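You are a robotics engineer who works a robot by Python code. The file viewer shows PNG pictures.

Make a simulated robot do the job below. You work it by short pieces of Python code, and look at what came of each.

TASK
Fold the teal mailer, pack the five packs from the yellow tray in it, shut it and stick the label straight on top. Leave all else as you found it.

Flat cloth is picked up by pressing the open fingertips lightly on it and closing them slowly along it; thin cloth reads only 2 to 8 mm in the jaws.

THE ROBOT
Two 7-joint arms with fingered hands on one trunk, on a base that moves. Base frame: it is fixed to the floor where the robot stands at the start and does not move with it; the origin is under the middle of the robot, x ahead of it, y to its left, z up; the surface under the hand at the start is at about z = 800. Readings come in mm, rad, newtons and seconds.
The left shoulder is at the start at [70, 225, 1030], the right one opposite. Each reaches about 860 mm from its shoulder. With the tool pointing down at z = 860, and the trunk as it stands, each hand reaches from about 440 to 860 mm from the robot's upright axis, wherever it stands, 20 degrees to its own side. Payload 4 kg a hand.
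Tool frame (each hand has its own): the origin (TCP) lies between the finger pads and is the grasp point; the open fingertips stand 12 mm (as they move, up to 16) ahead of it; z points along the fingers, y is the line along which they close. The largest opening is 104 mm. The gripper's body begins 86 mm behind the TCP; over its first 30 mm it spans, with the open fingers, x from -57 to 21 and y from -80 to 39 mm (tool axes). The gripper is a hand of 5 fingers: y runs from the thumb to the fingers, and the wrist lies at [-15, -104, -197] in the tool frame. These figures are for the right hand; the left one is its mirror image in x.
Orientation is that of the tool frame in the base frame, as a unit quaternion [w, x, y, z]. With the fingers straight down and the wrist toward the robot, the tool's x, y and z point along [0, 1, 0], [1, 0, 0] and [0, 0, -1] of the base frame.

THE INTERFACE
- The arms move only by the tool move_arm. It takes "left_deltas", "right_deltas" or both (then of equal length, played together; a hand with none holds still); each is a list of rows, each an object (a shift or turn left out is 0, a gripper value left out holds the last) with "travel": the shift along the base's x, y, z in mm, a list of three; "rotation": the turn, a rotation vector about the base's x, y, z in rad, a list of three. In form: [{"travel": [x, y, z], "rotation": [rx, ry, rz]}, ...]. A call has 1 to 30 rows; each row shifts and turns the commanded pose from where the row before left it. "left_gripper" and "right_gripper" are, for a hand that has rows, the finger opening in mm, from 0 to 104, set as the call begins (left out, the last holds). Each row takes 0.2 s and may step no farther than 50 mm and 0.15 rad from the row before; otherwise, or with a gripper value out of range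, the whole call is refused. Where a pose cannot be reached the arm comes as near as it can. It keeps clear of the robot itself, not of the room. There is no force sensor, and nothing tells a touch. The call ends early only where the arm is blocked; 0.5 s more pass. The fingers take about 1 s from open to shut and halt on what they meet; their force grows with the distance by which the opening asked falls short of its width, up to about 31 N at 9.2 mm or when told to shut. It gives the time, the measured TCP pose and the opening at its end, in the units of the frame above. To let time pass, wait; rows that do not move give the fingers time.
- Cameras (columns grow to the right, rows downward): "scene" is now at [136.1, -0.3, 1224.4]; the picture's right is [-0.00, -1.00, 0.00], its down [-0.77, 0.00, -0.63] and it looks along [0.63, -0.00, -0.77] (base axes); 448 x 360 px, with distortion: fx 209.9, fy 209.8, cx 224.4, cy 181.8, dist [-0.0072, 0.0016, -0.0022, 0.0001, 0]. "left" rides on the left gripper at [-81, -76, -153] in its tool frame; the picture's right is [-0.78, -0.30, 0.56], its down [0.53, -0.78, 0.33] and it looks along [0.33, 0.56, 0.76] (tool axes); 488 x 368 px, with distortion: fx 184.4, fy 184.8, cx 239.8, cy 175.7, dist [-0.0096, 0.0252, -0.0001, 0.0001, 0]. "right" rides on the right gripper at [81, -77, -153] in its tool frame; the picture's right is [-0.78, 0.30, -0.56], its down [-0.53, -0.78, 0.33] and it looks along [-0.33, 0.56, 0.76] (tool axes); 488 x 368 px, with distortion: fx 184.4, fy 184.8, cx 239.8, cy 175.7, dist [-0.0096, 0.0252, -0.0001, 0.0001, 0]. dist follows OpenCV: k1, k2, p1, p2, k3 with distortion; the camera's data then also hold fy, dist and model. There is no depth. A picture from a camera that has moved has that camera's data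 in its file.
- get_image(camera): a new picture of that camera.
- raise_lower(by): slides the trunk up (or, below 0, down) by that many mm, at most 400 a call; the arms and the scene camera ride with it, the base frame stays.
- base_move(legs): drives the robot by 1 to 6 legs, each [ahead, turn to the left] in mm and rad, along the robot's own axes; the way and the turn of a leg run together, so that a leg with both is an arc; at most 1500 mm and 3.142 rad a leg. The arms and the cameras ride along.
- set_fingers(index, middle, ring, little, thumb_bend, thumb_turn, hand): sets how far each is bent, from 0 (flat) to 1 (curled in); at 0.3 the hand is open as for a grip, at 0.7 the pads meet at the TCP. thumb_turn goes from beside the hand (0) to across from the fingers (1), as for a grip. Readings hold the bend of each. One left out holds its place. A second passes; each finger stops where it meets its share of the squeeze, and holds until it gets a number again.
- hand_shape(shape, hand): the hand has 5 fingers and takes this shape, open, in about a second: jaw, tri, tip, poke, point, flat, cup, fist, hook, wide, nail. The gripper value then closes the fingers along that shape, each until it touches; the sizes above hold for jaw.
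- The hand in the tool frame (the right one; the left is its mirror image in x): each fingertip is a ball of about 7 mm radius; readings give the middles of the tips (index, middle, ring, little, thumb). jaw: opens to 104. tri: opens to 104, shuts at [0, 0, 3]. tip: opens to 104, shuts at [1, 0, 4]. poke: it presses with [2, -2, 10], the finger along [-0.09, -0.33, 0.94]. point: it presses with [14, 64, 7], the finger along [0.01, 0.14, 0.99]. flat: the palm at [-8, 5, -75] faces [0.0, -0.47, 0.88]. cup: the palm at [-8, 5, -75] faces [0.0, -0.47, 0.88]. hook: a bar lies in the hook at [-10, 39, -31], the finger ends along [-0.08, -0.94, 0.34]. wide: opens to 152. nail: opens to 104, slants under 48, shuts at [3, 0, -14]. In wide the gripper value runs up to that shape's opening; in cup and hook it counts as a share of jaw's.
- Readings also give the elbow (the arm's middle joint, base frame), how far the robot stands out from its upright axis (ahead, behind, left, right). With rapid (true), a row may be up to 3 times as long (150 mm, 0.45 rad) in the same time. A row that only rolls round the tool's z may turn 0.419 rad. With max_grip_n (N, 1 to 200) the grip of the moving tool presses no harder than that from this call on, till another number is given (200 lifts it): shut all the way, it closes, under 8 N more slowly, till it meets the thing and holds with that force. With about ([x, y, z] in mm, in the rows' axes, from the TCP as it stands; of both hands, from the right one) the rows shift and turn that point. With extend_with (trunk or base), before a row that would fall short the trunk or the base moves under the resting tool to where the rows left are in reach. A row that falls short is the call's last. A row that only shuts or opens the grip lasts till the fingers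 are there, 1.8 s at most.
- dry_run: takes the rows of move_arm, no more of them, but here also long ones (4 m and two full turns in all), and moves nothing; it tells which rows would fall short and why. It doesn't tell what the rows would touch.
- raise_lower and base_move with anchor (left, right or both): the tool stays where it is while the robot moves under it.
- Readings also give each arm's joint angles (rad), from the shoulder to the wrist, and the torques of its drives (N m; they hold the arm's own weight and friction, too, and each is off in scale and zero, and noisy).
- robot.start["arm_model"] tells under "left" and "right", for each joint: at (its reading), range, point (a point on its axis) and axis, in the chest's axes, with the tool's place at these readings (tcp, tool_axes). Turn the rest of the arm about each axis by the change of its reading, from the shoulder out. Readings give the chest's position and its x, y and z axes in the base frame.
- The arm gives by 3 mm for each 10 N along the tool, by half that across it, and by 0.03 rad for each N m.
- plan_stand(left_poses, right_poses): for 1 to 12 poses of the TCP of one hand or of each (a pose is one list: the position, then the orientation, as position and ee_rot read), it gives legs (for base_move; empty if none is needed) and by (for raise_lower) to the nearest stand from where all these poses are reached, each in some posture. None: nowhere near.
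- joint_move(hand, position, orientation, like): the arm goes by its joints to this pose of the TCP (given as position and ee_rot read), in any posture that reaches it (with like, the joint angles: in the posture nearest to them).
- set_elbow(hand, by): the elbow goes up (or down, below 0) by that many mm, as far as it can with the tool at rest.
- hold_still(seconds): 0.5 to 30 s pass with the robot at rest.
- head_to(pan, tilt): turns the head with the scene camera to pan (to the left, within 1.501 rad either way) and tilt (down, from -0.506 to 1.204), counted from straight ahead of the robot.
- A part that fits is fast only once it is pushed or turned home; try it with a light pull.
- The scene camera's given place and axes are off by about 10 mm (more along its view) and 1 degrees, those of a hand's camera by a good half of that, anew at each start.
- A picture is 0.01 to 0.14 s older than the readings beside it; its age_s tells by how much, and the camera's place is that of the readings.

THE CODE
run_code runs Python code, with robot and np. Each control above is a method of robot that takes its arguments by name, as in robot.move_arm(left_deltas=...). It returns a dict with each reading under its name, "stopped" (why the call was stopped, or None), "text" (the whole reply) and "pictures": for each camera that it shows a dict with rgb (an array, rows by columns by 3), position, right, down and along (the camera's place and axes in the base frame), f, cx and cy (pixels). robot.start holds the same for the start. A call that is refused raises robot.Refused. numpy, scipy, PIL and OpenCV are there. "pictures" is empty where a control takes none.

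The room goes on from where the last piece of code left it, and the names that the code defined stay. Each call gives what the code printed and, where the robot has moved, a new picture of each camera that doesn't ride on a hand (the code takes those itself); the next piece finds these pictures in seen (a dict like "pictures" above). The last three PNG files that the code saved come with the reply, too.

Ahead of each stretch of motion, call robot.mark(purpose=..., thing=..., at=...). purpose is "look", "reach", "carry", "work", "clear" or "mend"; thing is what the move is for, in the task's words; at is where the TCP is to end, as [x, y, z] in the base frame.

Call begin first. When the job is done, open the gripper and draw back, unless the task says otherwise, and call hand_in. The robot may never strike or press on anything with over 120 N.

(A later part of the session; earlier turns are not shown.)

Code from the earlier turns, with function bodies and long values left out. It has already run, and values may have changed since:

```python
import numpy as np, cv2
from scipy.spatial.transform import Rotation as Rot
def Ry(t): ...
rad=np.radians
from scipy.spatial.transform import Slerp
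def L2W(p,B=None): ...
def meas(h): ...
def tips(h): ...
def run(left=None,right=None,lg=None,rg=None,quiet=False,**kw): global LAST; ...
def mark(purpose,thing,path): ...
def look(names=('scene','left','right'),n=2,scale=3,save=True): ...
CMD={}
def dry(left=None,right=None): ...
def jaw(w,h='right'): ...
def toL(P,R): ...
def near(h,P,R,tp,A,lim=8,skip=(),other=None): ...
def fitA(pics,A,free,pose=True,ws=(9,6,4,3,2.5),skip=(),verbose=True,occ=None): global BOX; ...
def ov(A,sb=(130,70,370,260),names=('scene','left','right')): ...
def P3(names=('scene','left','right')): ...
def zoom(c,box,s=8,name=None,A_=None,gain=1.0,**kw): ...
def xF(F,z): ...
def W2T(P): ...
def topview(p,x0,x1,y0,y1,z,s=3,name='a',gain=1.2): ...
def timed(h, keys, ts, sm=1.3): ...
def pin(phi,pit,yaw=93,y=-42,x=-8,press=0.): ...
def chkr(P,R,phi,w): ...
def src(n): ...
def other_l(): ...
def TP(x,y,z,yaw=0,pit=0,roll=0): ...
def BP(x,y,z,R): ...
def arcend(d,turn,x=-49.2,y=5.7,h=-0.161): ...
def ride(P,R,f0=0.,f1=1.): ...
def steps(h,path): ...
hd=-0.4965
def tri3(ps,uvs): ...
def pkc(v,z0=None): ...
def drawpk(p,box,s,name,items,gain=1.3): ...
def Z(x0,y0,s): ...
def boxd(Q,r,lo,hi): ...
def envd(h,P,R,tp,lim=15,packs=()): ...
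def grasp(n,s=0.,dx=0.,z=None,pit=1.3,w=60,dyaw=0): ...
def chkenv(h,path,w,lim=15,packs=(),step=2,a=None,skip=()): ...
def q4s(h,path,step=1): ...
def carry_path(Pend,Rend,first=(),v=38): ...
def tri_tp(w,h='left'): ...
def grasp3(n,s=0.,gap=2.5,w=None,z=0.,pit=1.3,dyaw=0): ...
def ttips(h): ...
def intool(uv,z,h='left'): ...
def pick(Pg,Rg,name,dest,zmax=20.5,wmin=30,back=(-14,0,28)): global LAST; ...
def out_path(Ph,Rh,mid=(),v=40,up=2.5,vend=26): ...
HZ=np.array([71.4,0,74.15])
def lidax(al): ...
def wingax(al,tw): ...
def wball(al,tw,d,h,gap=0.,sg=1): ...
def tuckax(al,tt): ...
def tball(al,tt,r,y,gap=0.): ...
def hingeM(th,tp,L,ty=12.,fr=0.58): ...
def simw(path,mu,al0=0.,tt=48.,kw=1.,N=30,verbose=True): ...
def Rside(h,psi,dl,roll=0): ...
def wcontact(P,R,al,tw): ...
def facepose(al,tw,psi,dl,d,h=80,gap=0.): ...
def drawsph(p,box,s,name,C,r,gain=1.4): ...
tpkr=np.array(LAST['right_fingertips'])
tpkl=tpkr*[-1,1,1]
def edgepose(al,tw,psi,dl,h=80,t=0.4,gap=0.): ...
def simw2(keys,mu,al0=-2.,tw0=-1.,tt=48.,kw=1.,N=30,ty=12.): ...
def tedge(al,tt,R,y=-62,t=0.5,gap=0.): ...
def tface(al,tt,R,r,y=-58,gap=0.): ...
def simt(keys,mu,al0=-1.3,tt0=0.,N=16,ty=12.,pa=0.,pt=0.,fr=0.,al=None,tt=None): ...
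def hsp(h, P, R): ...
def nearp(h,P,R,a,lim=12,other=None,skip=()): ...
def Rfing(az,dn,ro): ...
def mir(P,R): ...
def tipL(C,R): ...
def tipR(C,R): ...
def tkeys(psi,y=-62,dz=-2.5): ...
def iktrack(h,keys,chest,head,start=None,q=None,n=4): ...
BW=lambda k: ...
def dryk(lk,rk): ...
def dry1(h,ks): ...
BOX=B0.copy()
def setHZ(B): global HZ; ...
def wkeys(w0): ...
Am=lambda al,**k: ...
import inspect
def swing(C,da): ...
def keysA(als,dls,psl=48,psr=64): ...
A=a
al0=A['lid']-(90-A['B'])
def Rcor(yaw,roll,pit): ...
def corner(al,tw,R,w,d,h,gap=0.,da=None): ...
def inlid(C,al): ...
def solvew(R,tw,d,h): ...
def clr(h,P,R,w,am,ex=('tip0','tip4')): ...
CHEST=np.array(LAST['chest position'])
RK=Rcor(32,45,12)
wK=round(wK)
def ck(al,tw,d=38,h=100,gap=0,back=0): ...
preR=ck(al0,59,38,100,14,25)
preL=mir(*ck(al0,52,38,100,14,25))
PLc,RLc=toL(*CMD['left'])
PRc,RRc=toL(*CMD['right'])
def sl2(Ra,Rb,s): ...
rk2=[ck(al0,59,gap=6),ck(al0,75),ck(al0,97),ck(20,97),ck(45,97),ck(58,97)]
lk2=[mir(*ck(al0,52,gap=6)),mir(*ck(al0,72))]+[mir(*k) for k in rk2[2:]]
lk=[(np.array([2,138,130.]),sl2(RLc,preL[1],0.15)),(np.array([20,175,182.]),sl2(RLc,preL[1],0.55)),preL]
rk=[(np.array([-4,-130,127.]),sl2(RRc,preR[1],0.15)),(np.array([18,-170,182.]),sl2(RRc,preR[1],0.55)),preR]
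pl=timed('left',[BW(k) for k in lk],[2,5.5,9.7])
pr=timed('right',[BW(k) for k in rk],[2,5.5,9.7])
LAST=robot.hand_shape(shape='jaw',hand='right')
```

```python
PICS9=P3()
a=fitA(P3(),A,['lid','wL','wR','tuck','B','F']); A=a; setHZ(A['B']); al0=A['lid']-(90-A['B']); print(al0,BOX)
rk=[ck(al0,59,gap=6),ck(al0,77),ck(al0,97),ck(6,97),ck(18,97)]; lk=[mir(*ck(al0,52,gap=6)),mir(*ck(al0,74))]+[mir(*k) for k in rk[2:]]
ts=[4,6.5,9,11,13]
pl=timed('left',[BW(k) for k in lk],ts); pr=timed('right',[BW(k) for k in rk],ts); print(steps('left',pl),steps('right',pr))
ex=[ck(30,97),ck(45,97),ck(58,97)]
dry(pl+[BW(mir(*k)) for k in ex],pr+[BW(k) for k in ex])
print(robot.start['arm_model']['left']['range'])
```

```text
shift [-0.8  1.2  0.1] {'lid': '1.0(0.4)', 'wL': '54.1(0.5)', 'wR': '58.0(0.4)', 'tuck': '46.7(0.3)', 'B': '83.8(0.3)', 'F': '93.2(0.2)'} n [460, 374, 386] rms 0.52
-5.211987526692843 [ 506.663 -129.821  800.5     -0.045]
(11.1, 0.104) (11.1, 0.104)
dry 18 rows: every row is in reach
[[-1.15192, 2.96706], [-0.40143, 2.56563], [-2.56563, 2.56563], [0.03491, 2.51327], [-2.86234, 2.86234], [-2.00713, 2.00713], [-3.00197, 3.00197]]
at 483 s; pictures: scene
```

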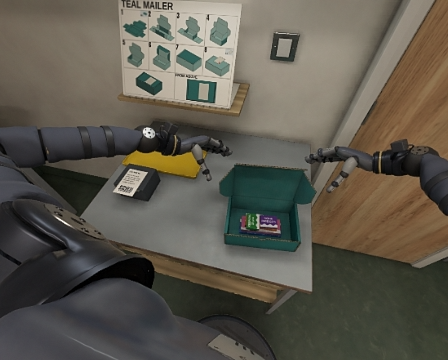

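```python
mark('work','mailer wings and lid',pl); run(pl,pr,lg=wK,rg=wK)
look(); a=fitA(P3(),Am(18,wL=97,wR=97),['lid','wL','wR','tuck','B']); ov(a,sb=(160,110,360,260))
```

```text
t 486.7 stopped: None
  left at [ 34.7  96.8 170.8] ypr [-44.   30.4 -33.9] err [0.5 0.3 0.3] rot [-0.002  0.001 -0.004] w 39.6
    q [0.761, 1.456, -1.522, 2.157, -1.154, -0.363, 2.936] tq [7.45, 8.64, 6.78, 3.88, -0.58, -0.74, -0.03] elbow [-128.  529.  430.]
  right at [ 35.4 -97.7 170.9] ypr [44.1 30.3 34. ] err [ 1.3 -1.2  0.4] rot [0.001 0.002 0.005] w 39.2
    q [1.03, 0.496, -1.375, 1.358, 2.36, -0.597, -0.757] tq [17.37, -1.77, 3.91, 3.47, 0.78, -0.23, -0.04] elbow [-334. -391.  324.]
shift [-22.2  -0.4  -0.1] {'lid': '9.6(0.5)', 'wL': '95.7(0.5)', 'wR': '102.2(0.5)', 'tuck': '46.5(0.3)', 'B': '89.5(0.3)'} n [454, 323, 353] rms 0.49
at 487 s; pictures: scene, scene.png, left.png, right.png
```

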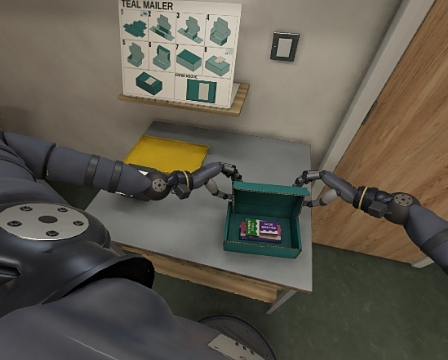

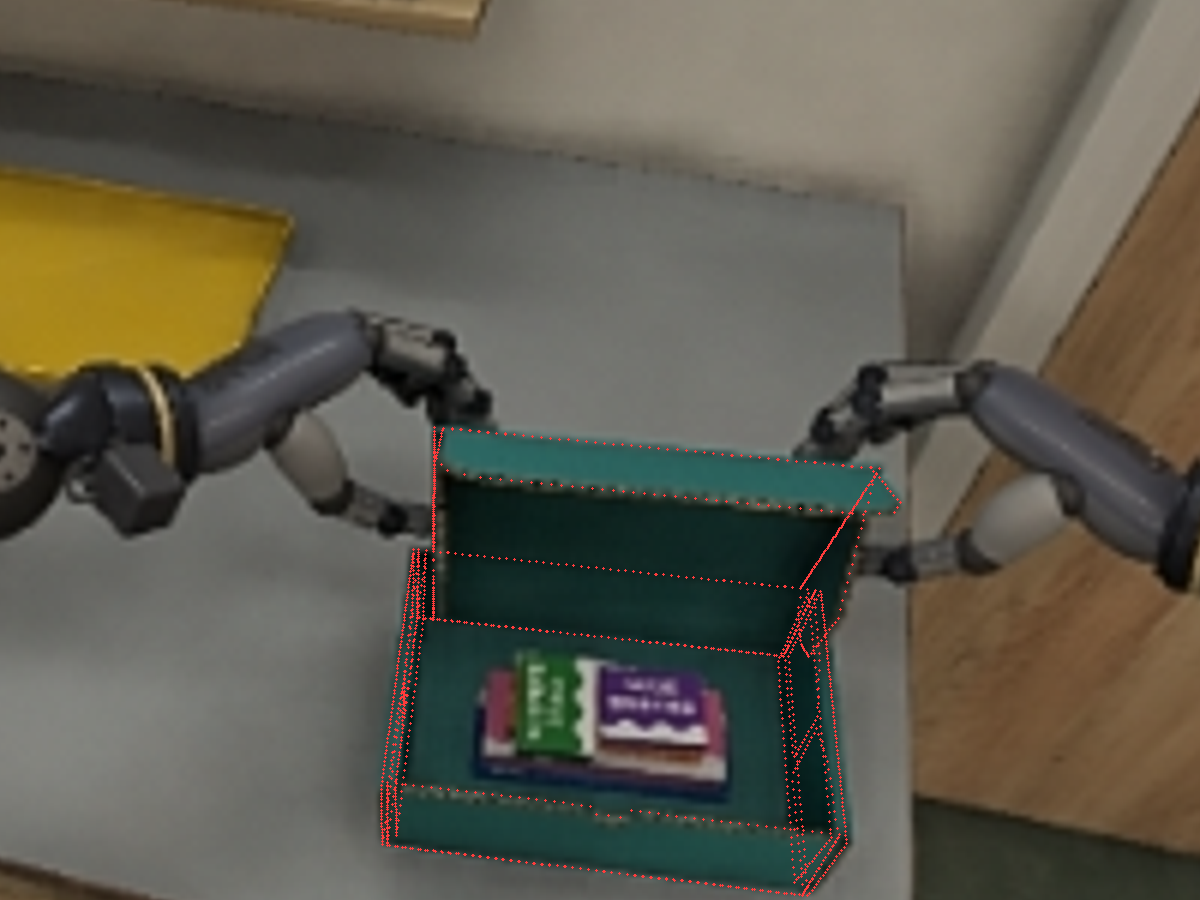

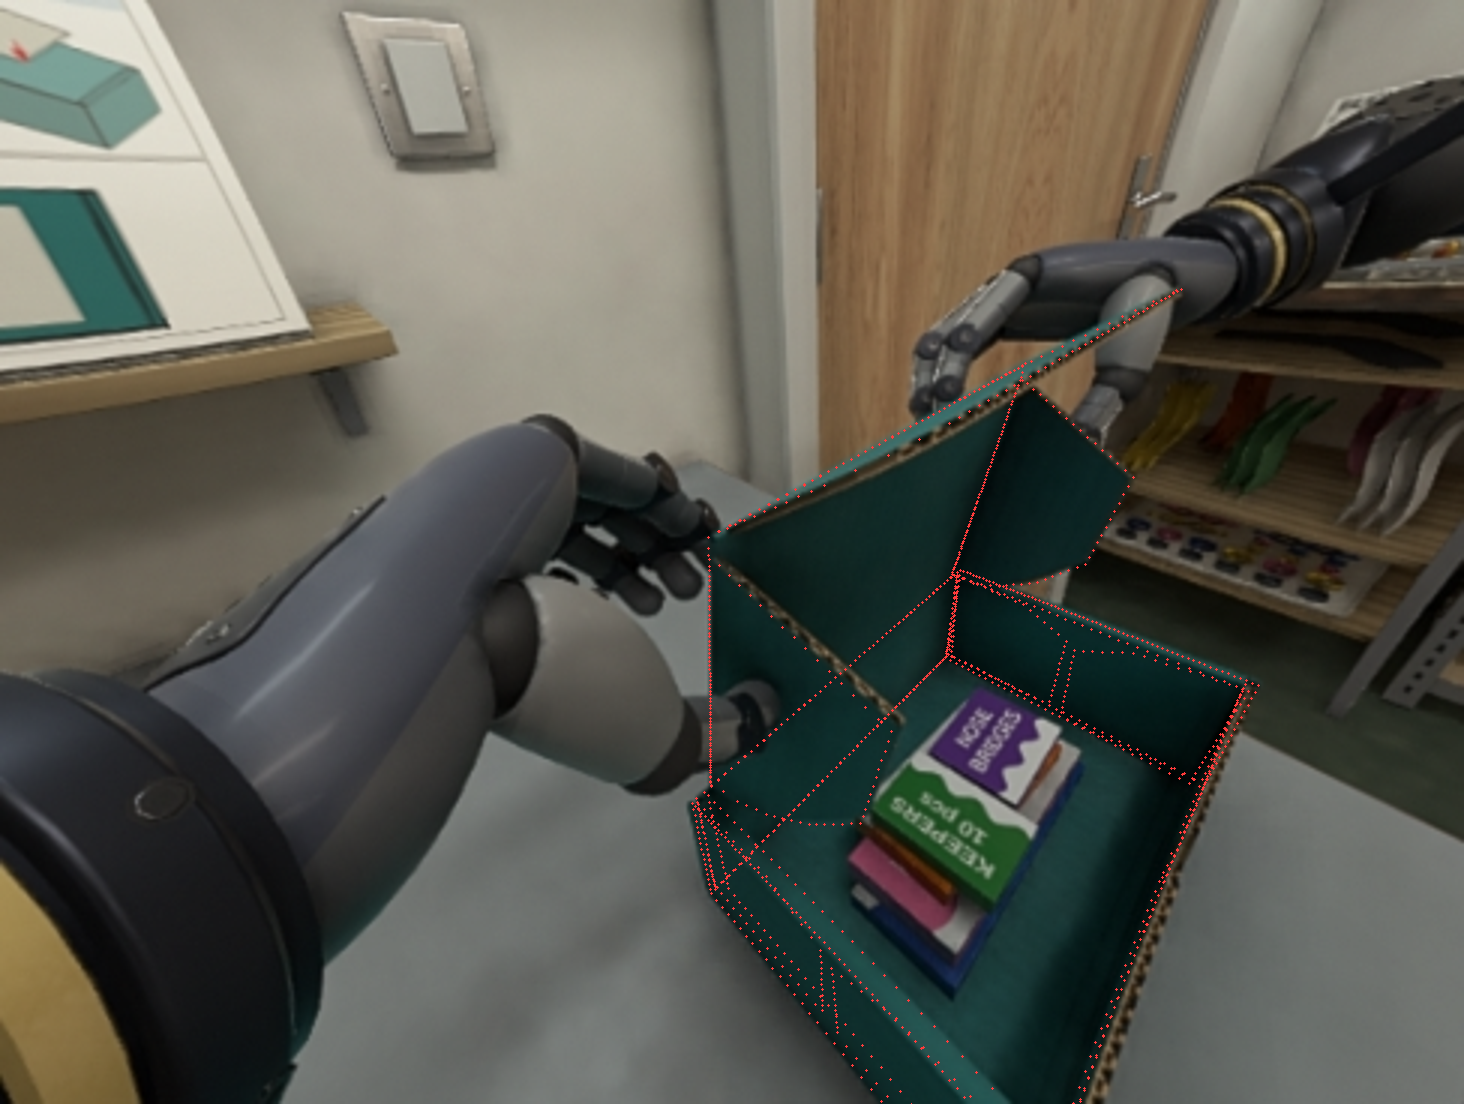

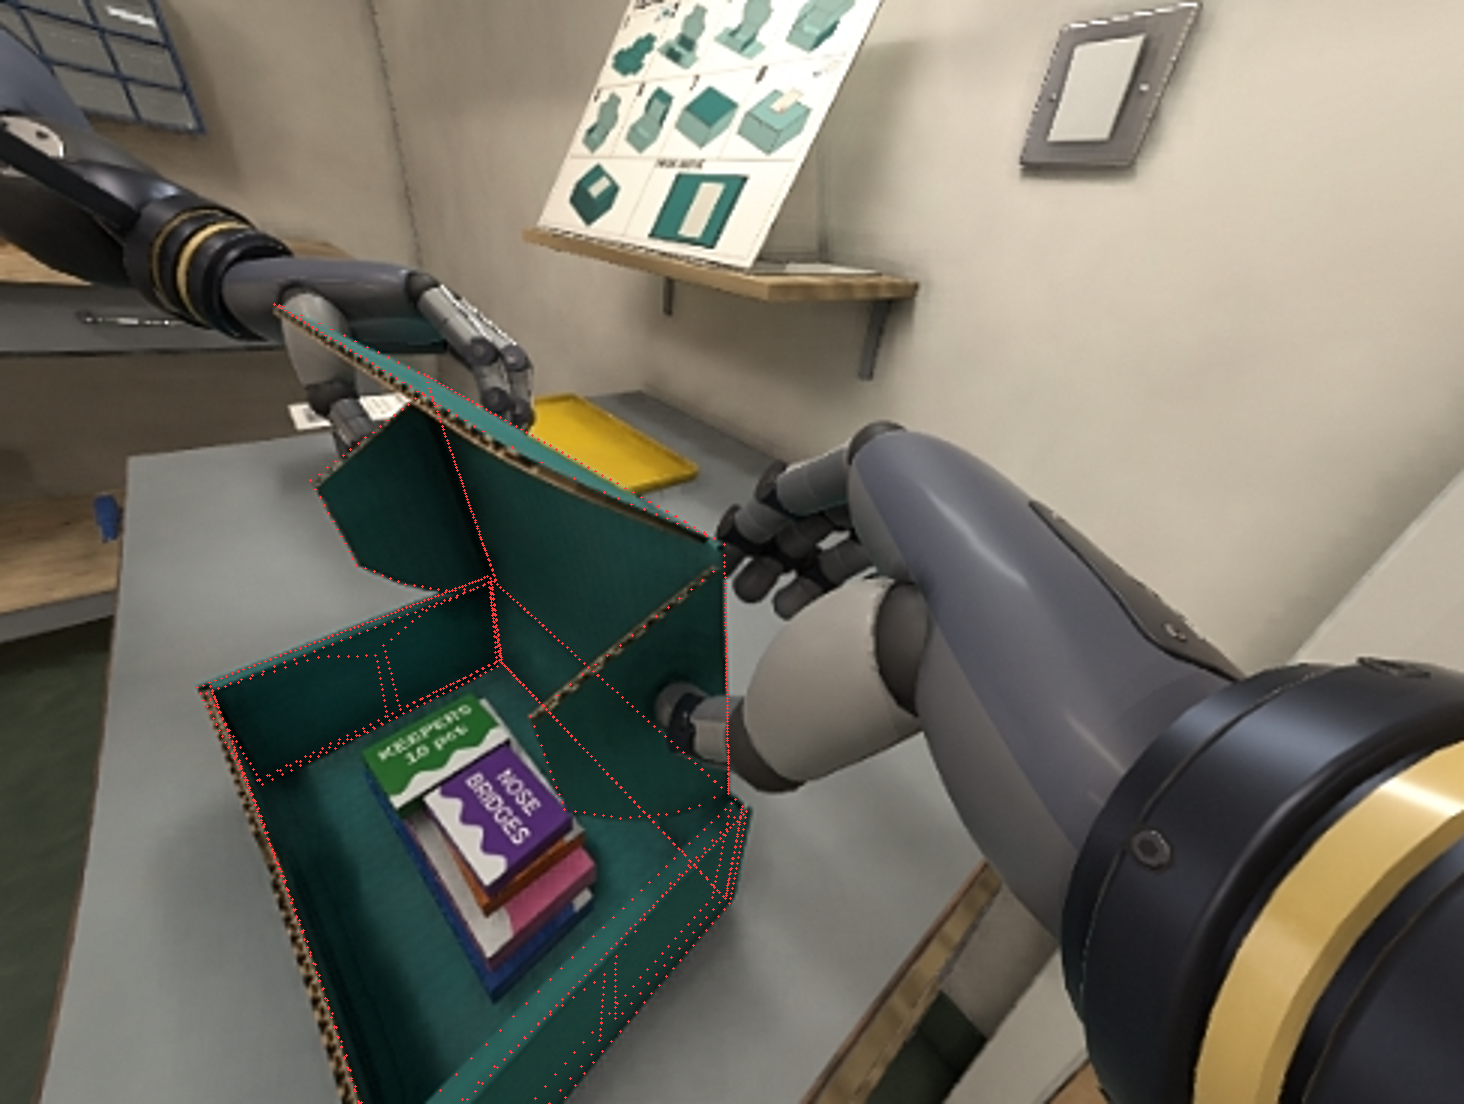

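```python
A=a; setHZ(A['B']); al1=A['lid']-(90-A['B']); print(al1,HZ,W2T(BOX[:3]),W2T(L2W((-72,113,0))),W2T(L2W((-72,-113,0))))
for h in('left','right'):
    P,R=toL(*meas(h)) if False else toL(*CMD[h]); T_=np.array(LAST[h+'_fingertips']); print(h,P.round(1)); print(T_.round(1))
    print(inlid(jaw(wK,h)@R.T+P,al1).round(1))
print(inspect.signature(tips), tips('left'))
```

```text
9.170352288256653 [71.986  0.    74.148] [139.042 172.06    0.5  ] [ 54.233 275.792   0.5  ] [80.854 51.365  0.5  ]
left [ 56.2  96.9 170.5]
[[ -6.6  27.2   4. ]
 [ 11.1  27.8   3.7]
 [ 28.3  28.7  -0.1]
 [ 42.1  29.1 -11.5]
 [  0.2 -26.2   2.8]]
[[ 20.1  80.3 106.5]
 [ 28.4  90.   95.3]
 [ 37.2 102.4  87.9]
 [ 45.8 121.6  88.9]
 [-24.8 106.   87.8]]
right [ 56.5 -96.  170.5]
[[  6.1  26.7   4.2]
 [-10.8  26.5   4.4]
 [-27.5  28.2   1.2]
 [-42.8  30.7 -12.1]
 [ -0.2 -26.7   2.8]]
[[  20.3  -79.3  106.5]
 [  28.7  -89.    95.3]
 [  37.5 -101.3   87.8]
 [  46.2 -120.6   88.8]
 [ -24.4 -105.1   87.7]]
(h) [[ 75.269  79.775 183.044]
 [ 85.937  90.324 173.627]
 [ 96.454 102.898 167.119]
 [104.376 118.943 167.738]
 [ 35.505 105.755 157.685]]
at 487 s; pictures: none, as the robot has not moved
```

```python
for h in('left','right'):
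    P,R=toL(*CMD[h]); print(h,near(h,P,R,np.array(LAST[h+'_fingertips']),A,20))
zoom('left',(180,130,300,280),8,gain=1.5); zoom('right',(190,130,310,280),8,gain=1.5)
```

```text
left ['lid~tip0 12', 'wL~tip4 -3']
right ['lid~tip0 12', 'wR~tip4 -1']
at 487 s; pictures: left.png, right.png
```

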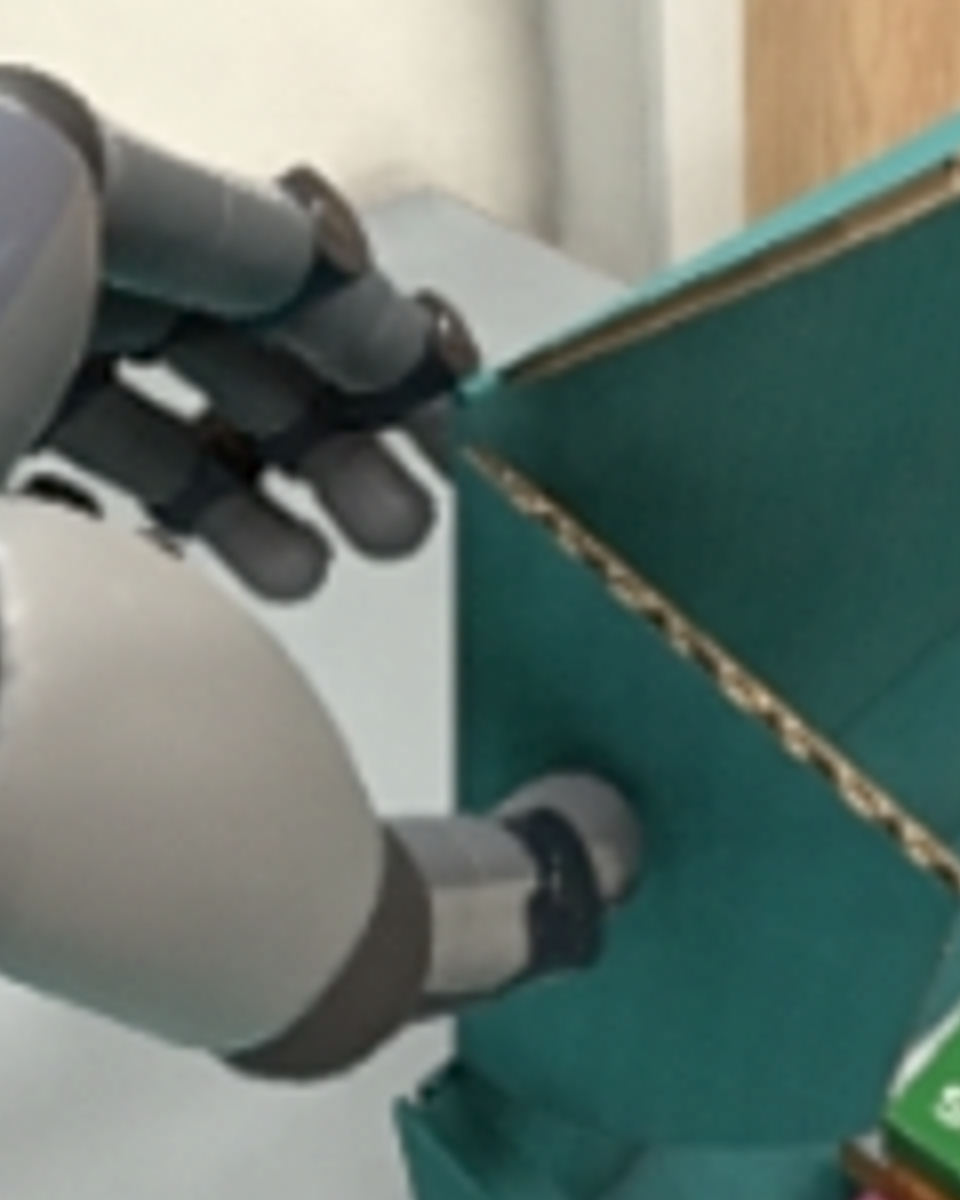

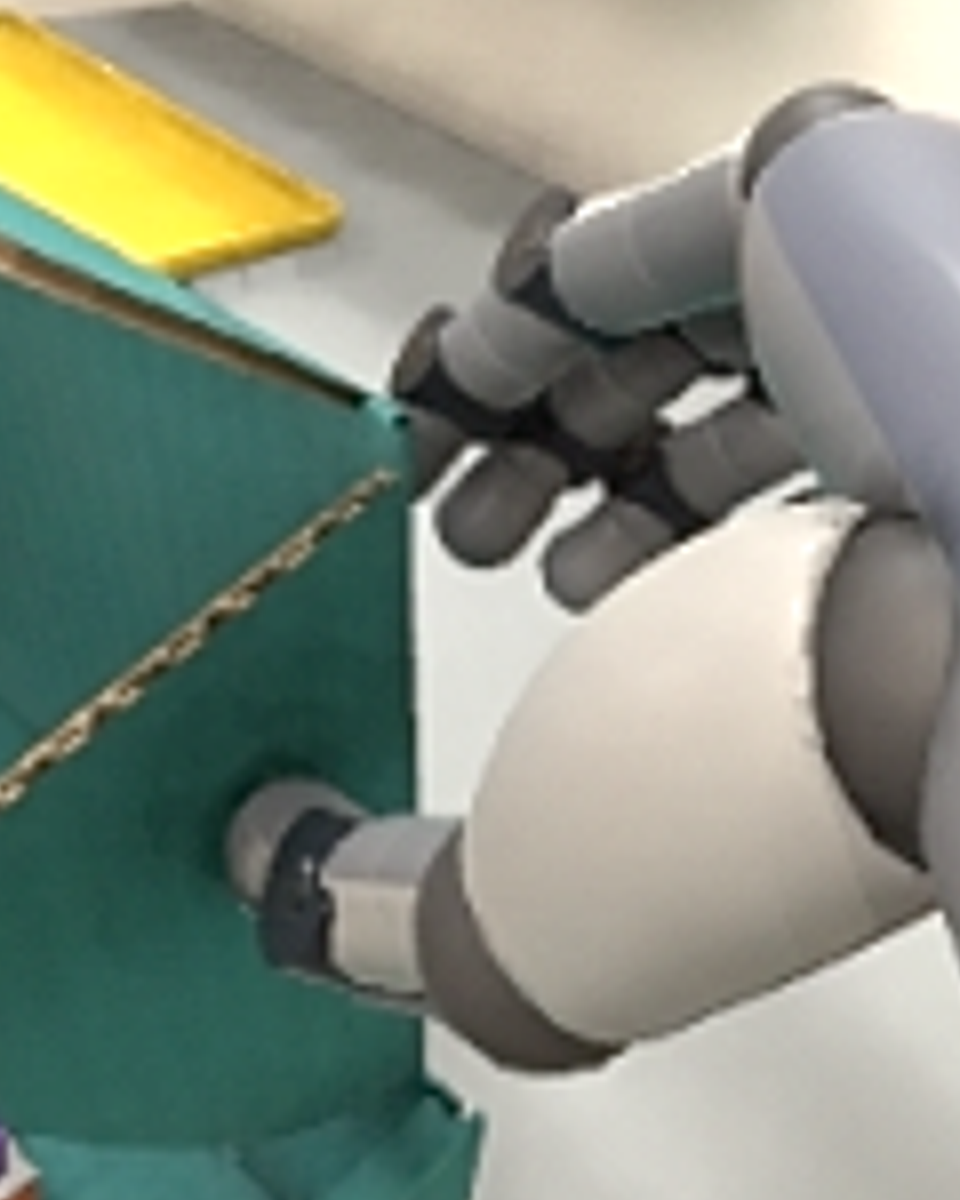

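```python
def ck2(al,ao,h,y=-79.5,w=None):
    R=Ry(rad(-ao))@RK; C=HZ+Ry(rad(-al))@np.array([8.2,y,h]); return C-R@jaw(w or wK,'right')[0],R
print(ck2(2.8,18,108.3)[0])
ks=[(10,23,106),(18,28,103),(26,33,101),(33,38,101)]
rk=[ck2(*k) for k in ks]; lk=[(mir(*k)[0]+[0,0.5,0],mir(*k)[1]) for k in rk]
for k,r in zip(ks,rk): print(k,r[0].round(),inlid(jaw(wK,'right')@r[1].T+r[0],k[0])[[0,4]].round().tolist(),clr('right',*r,wK,Am(k[0],wL=97,wR=97)))
ts=[2,4,6,8]
pl=timed('left',[BW(k) for k in lk],ts); pr=timed('right',[BW(k) for k in rk],ts); print(steps('left',pl),steps('right',pr)); dry(pl,pr)
```

```text
[ 56.299 -96.17  170.704]
(10, 23, 106) [ 44. -96. 166.] [[8.0, -80.0, 106.0], [-35.0, -105.0, 84.0]] (6.0, 'lid~dip0')
(18, 28, 103) [ 32. -96. 160.] [[8.0, -80.0, 103.0], [-36.0, -105.0, 83.0]] (6.7, 'lid~dip0')
(26, 33, 101) [ 20. -96. 152.] [[8.0, -80.0, 101.0], [-37.0, -105.0, 84.0]] (7.4, 'lid~dip0')
(33, 38, 101) [ 10. -96. 146.] [[8.0, -80.0, 101.0], [-38.0, -105.0, 85.0]] (7.7, 'lid~tip1')
(7.0, 0.044) (7.1, 0.044)
dry 10 rows: every row is in reach
at 487 s; pictures: scene
```

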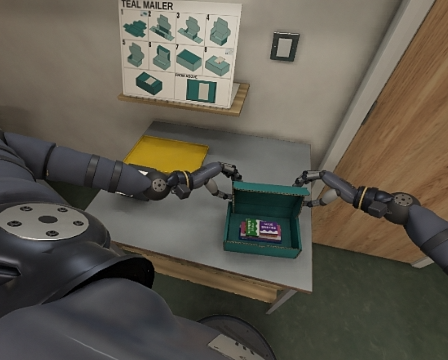

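```python
mark('work','mailer lid',pl); run(pl,pr)
look(); B0=BOX.copy(); a=fitA(P3(),Am(31,wL=97,wR=98),['lid','wL','wR','tuck','B']); ov(a,sb=(160,110,360,260))
```

```text
t 489.1 stopped: None
  left at [ 10.4  96.1 146.6] ypr [-50.8  45.5 -19.1] err [-0.1 -0.6  0.9] rot [ 0.     0.001 -0.003] w 40.6
    q [0.461, 1.368, -1.496, 2.176, -1.461, -0.766, 2.723] tq [5.32, 10.83, 4.44, 5.1, -0.71, -0.42, -0.1] elbow [-110.  524.  397.]
  right at [ 11.6 -96.8 148.5] ypr [50.8 45.5 19.2] err [ 1.1 -0.6  2.8] rot [0.001 0.002 0.004] w 40.0
    q [0.663, 0.571, -1.082, 1.524, 2.374, -0.567, -1.26] tq [13.96, 1.38, 3.22, 5.13, 0.58, -0.31, -0.06] elbow [-388. -376.  252.]
shift [-8.8 -1.   0.4] {'lid': '25.1(0.5)', 'wL': '97.7(0.5)', 'wR': '100.4(0.7)', 'tuck': '49.1(0.4)', 'B': '91.2(0.3)'} n [376, 348, 342] rms 0.53
at 489 s; pictures: scene, scene.png, left.png, right.png
```

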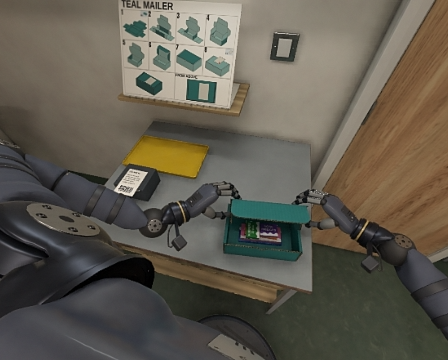

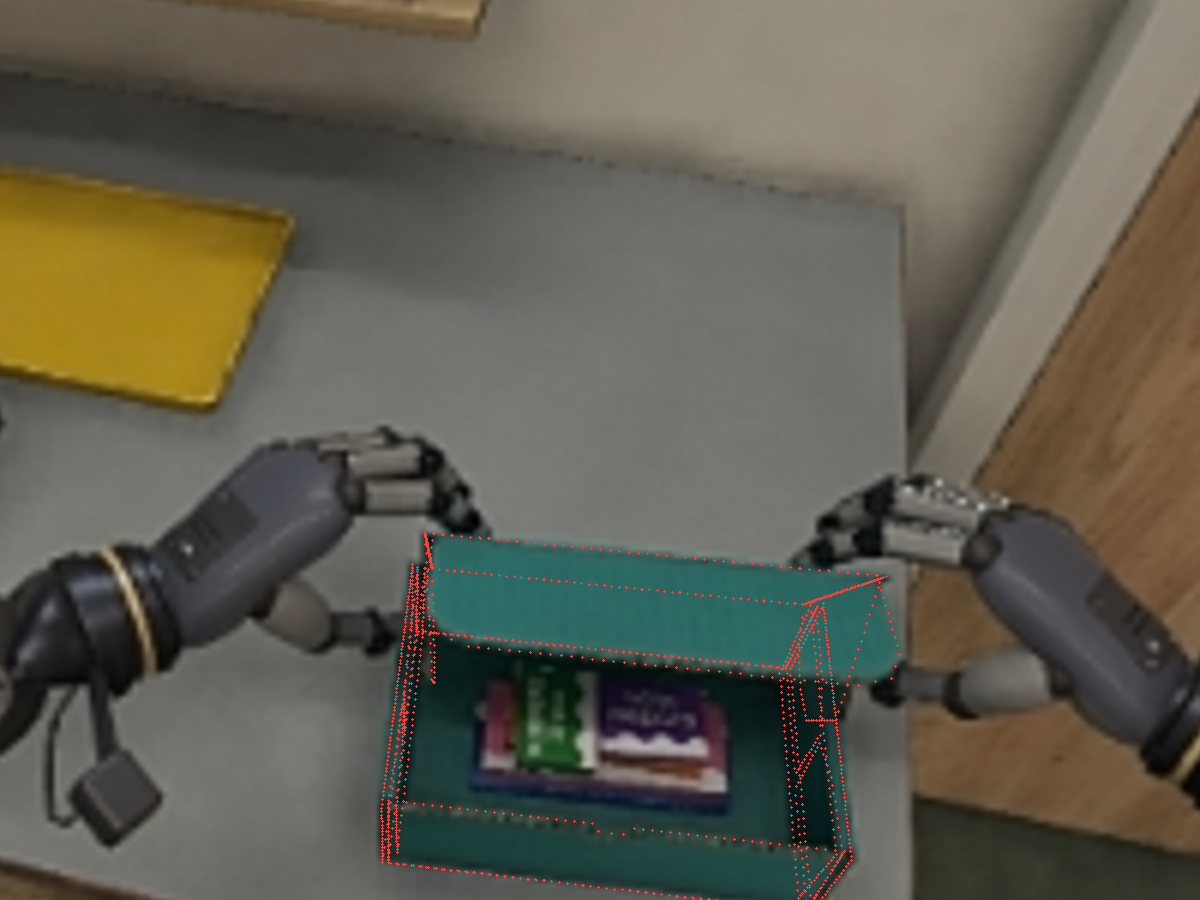

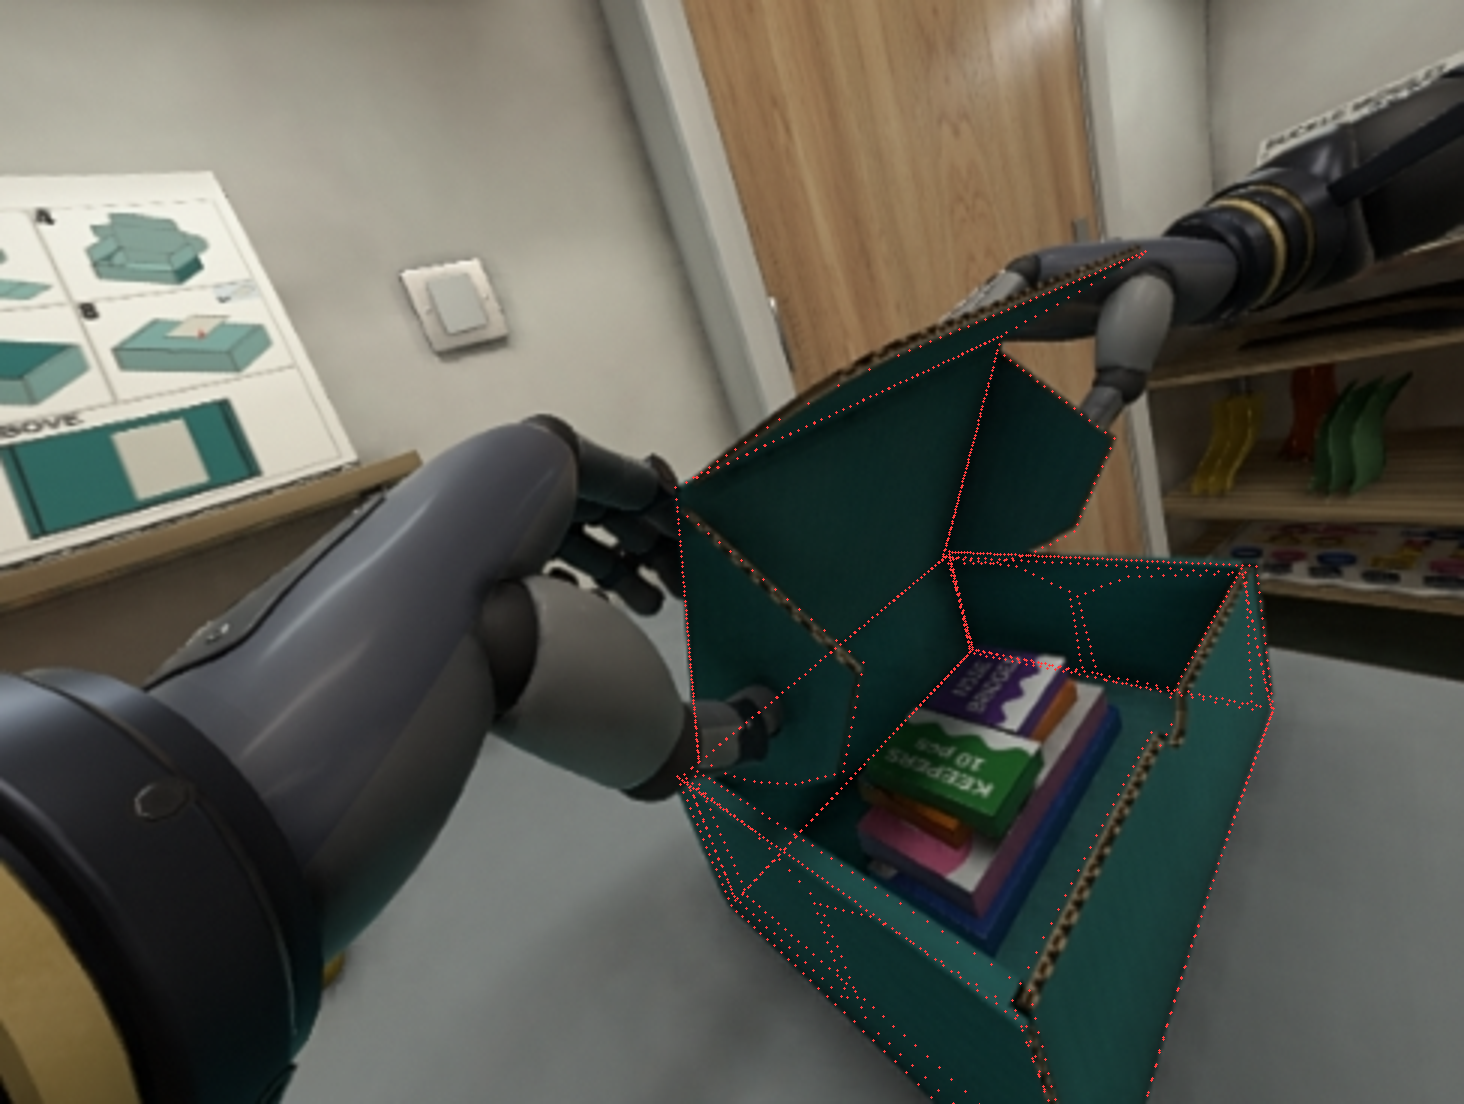

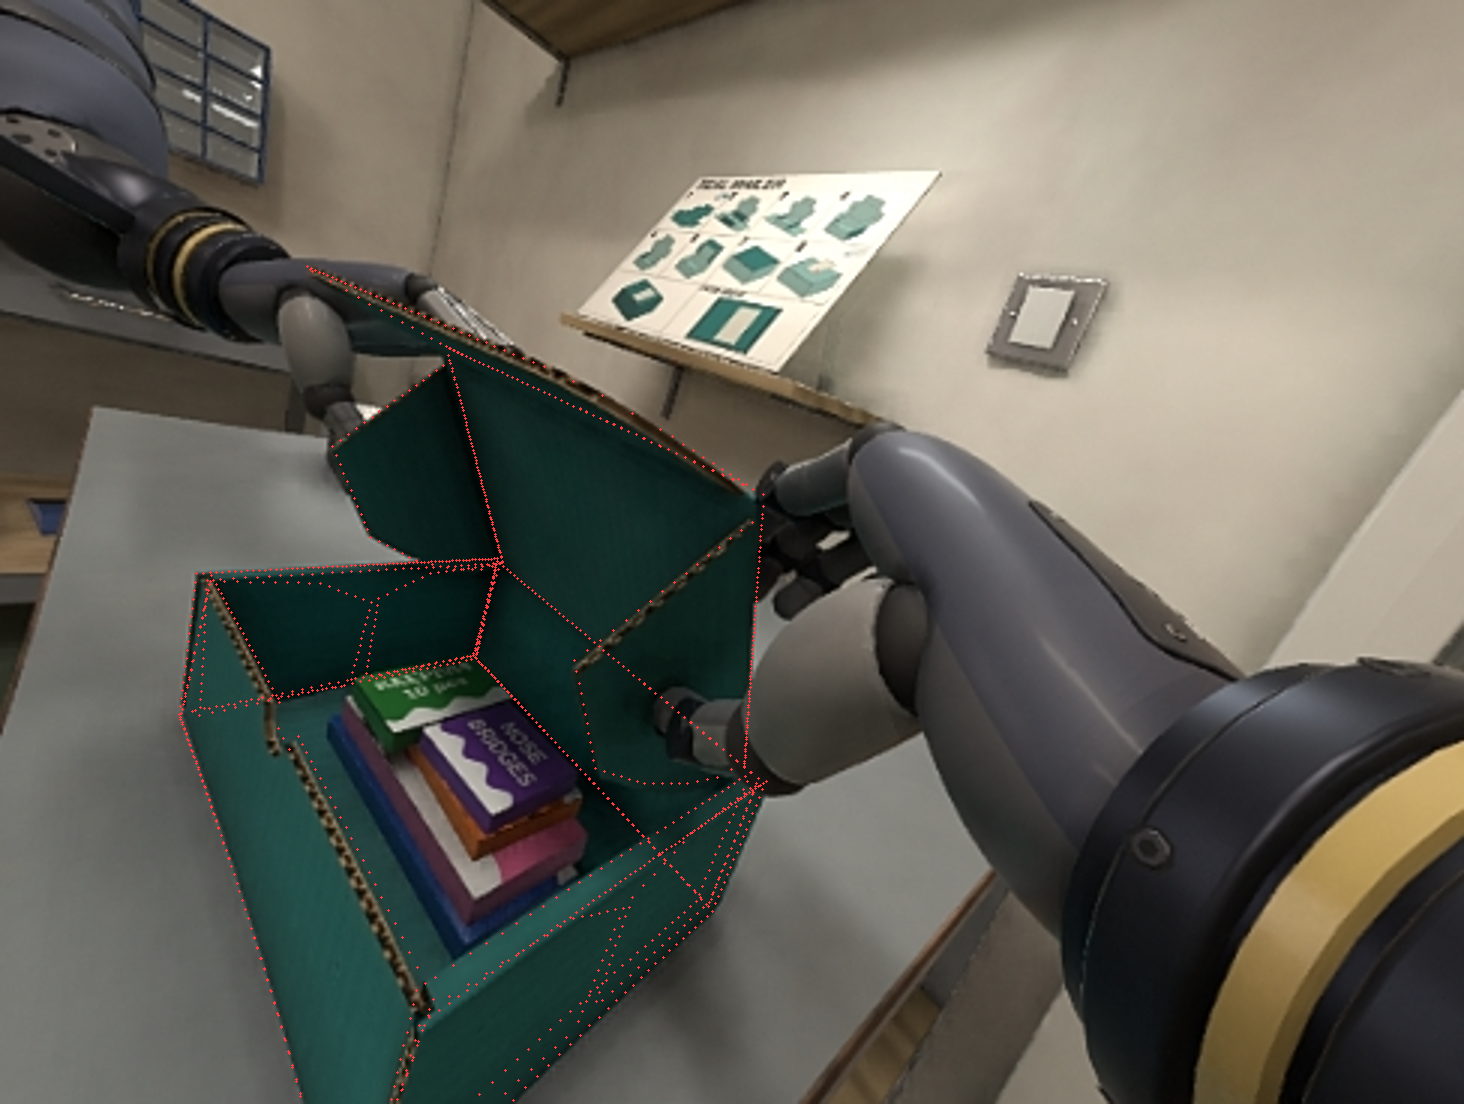

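```python
A=a; setHZ(A['B']); al1=A['lid']-(90-A['B']); print(al1,HZ,W2T(L2W((-72,113,0))))
for h in('left','right'): print(inlid(tips(h),al1)[[0,4]].round(1))
ks=[(35,44,94,-79.5),(45,50,93,-80.5),(55,56,95,-82)]
rk=[ck2(*k) for k in ks]; lk=[(mir(*k)[0]+[0,1.,0],mir(*k)[1]) for k in rk]
for k,r in zip(ks,rk): print(k,r[0].round(),inlid(jaw(wK,'right')@r[1].T+r[0],k[0])[[0,4]].round().tolist(),clr('right',*r,wK,Am(k[0],wL=95,wR=95)),near('right',*r,jaw(wK,'right'),Am(k[0],wL=95,wR=95),12))
ts=[2,4,6]
pl=timed('left',[BW(k) for k in lk],ts); pr=timed('right',[BW(k) for k in rk],ts); print(steps('left',pl),steps('right',pr)); dry(pl,pr)
```

```text
26.309561477027646 [69.839  0.    74.133] [ 44.995 273.254   0.5  ]
[[  7.5  79.8  96. ]
 [-37.8 106.5  75.5]]
[[   7.8  -78.9   98.3]
 [ -36.7 -105.    77.8]]
(35, 44, 94, -79.5) [ 11. -96. 137.] [[8.0, -80.0, 94.0], [-37.0, -105.0, 75.0]] (7.0, 'lid~dip0') ['lid~tip0 0', 'tuck~ph0 10', 'wR~tip4 -2']
(45, 50, 93, -80.5) [  0. -97. 126.] [[8.0, -80.0, 93.0], [-38.0, -106.0, 77.0]] (7.7, 'lid~tip1') ['lid~tip0 0', 'wR~tip4 -1']
(55, 56, 95, -82) [-11. -99. 114.] [[8.0, -82.0, 95.0], [-39.0, -108.0, 83.0]] (6.8, 'lid~tip1') ['lid~tip0 0', 'wR~tip4 1', 'oR~tip4 7', 'sR~tip4 7', 'iR~tip4 7']
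(7.9, 0.052) (7.9, 0.052)
dry 8 rows: every row is in reach
at 489 s; pictures: scene
```

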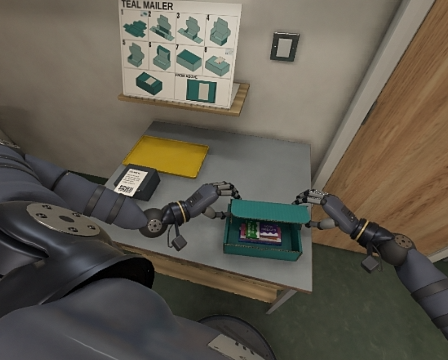

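```python
mark('work','mailer lid',pl); run(pl,pr)
look(); a=fitA(P3(),Am(52,wL=94,wR=94),['lid','wL','wR','tuck','B','F']); ov(a,sb=(160,130,360,280))
```

```text
t 491.1 stopped: None
  left at [-10.4  99.  116.2] ypr [-53.2  56.7  -4.9] err [ 0.1 -0.7  1.8] rot [ 0.003  0.002 -0.003] w 39.8
    q [0.328, 1.225, -1.56, 2.039, -1.731, -1.059, 2.55] tq [5.39, 12.34, 3.18, 5.34, -0.71, -0.5, 0.07] elbow [-104.  509.  350.]
  right at [ -9.8 -99.5 115.9] ypr [53.1 57.   5. ] err [ 0.7 -0.8  1.5] rot [0.003 0.    0.002] w 40.0
    q [0.379, 0.499, -0.826, 1.459, 2.47, -0.773, -1.801] tq [11.07, 1.27, 1.92, 5.83, 0.73, -0.82, 0.01] elbow [-429. -333.  202.]
shift [-5.5 -0.1  0.3] {'lid': '53.3(0.3)', 'wL': '94.7(0.7)', 'wR': '94.5(0.8)', 'tuck': '46.3(0.3)', 'B': '89.6(0.2)', 'F': '91.9(0.2)'} n [238, 288, 320] rms 0.5
at 491 s; pictures: scene, scene.png, left.png, right.png
```

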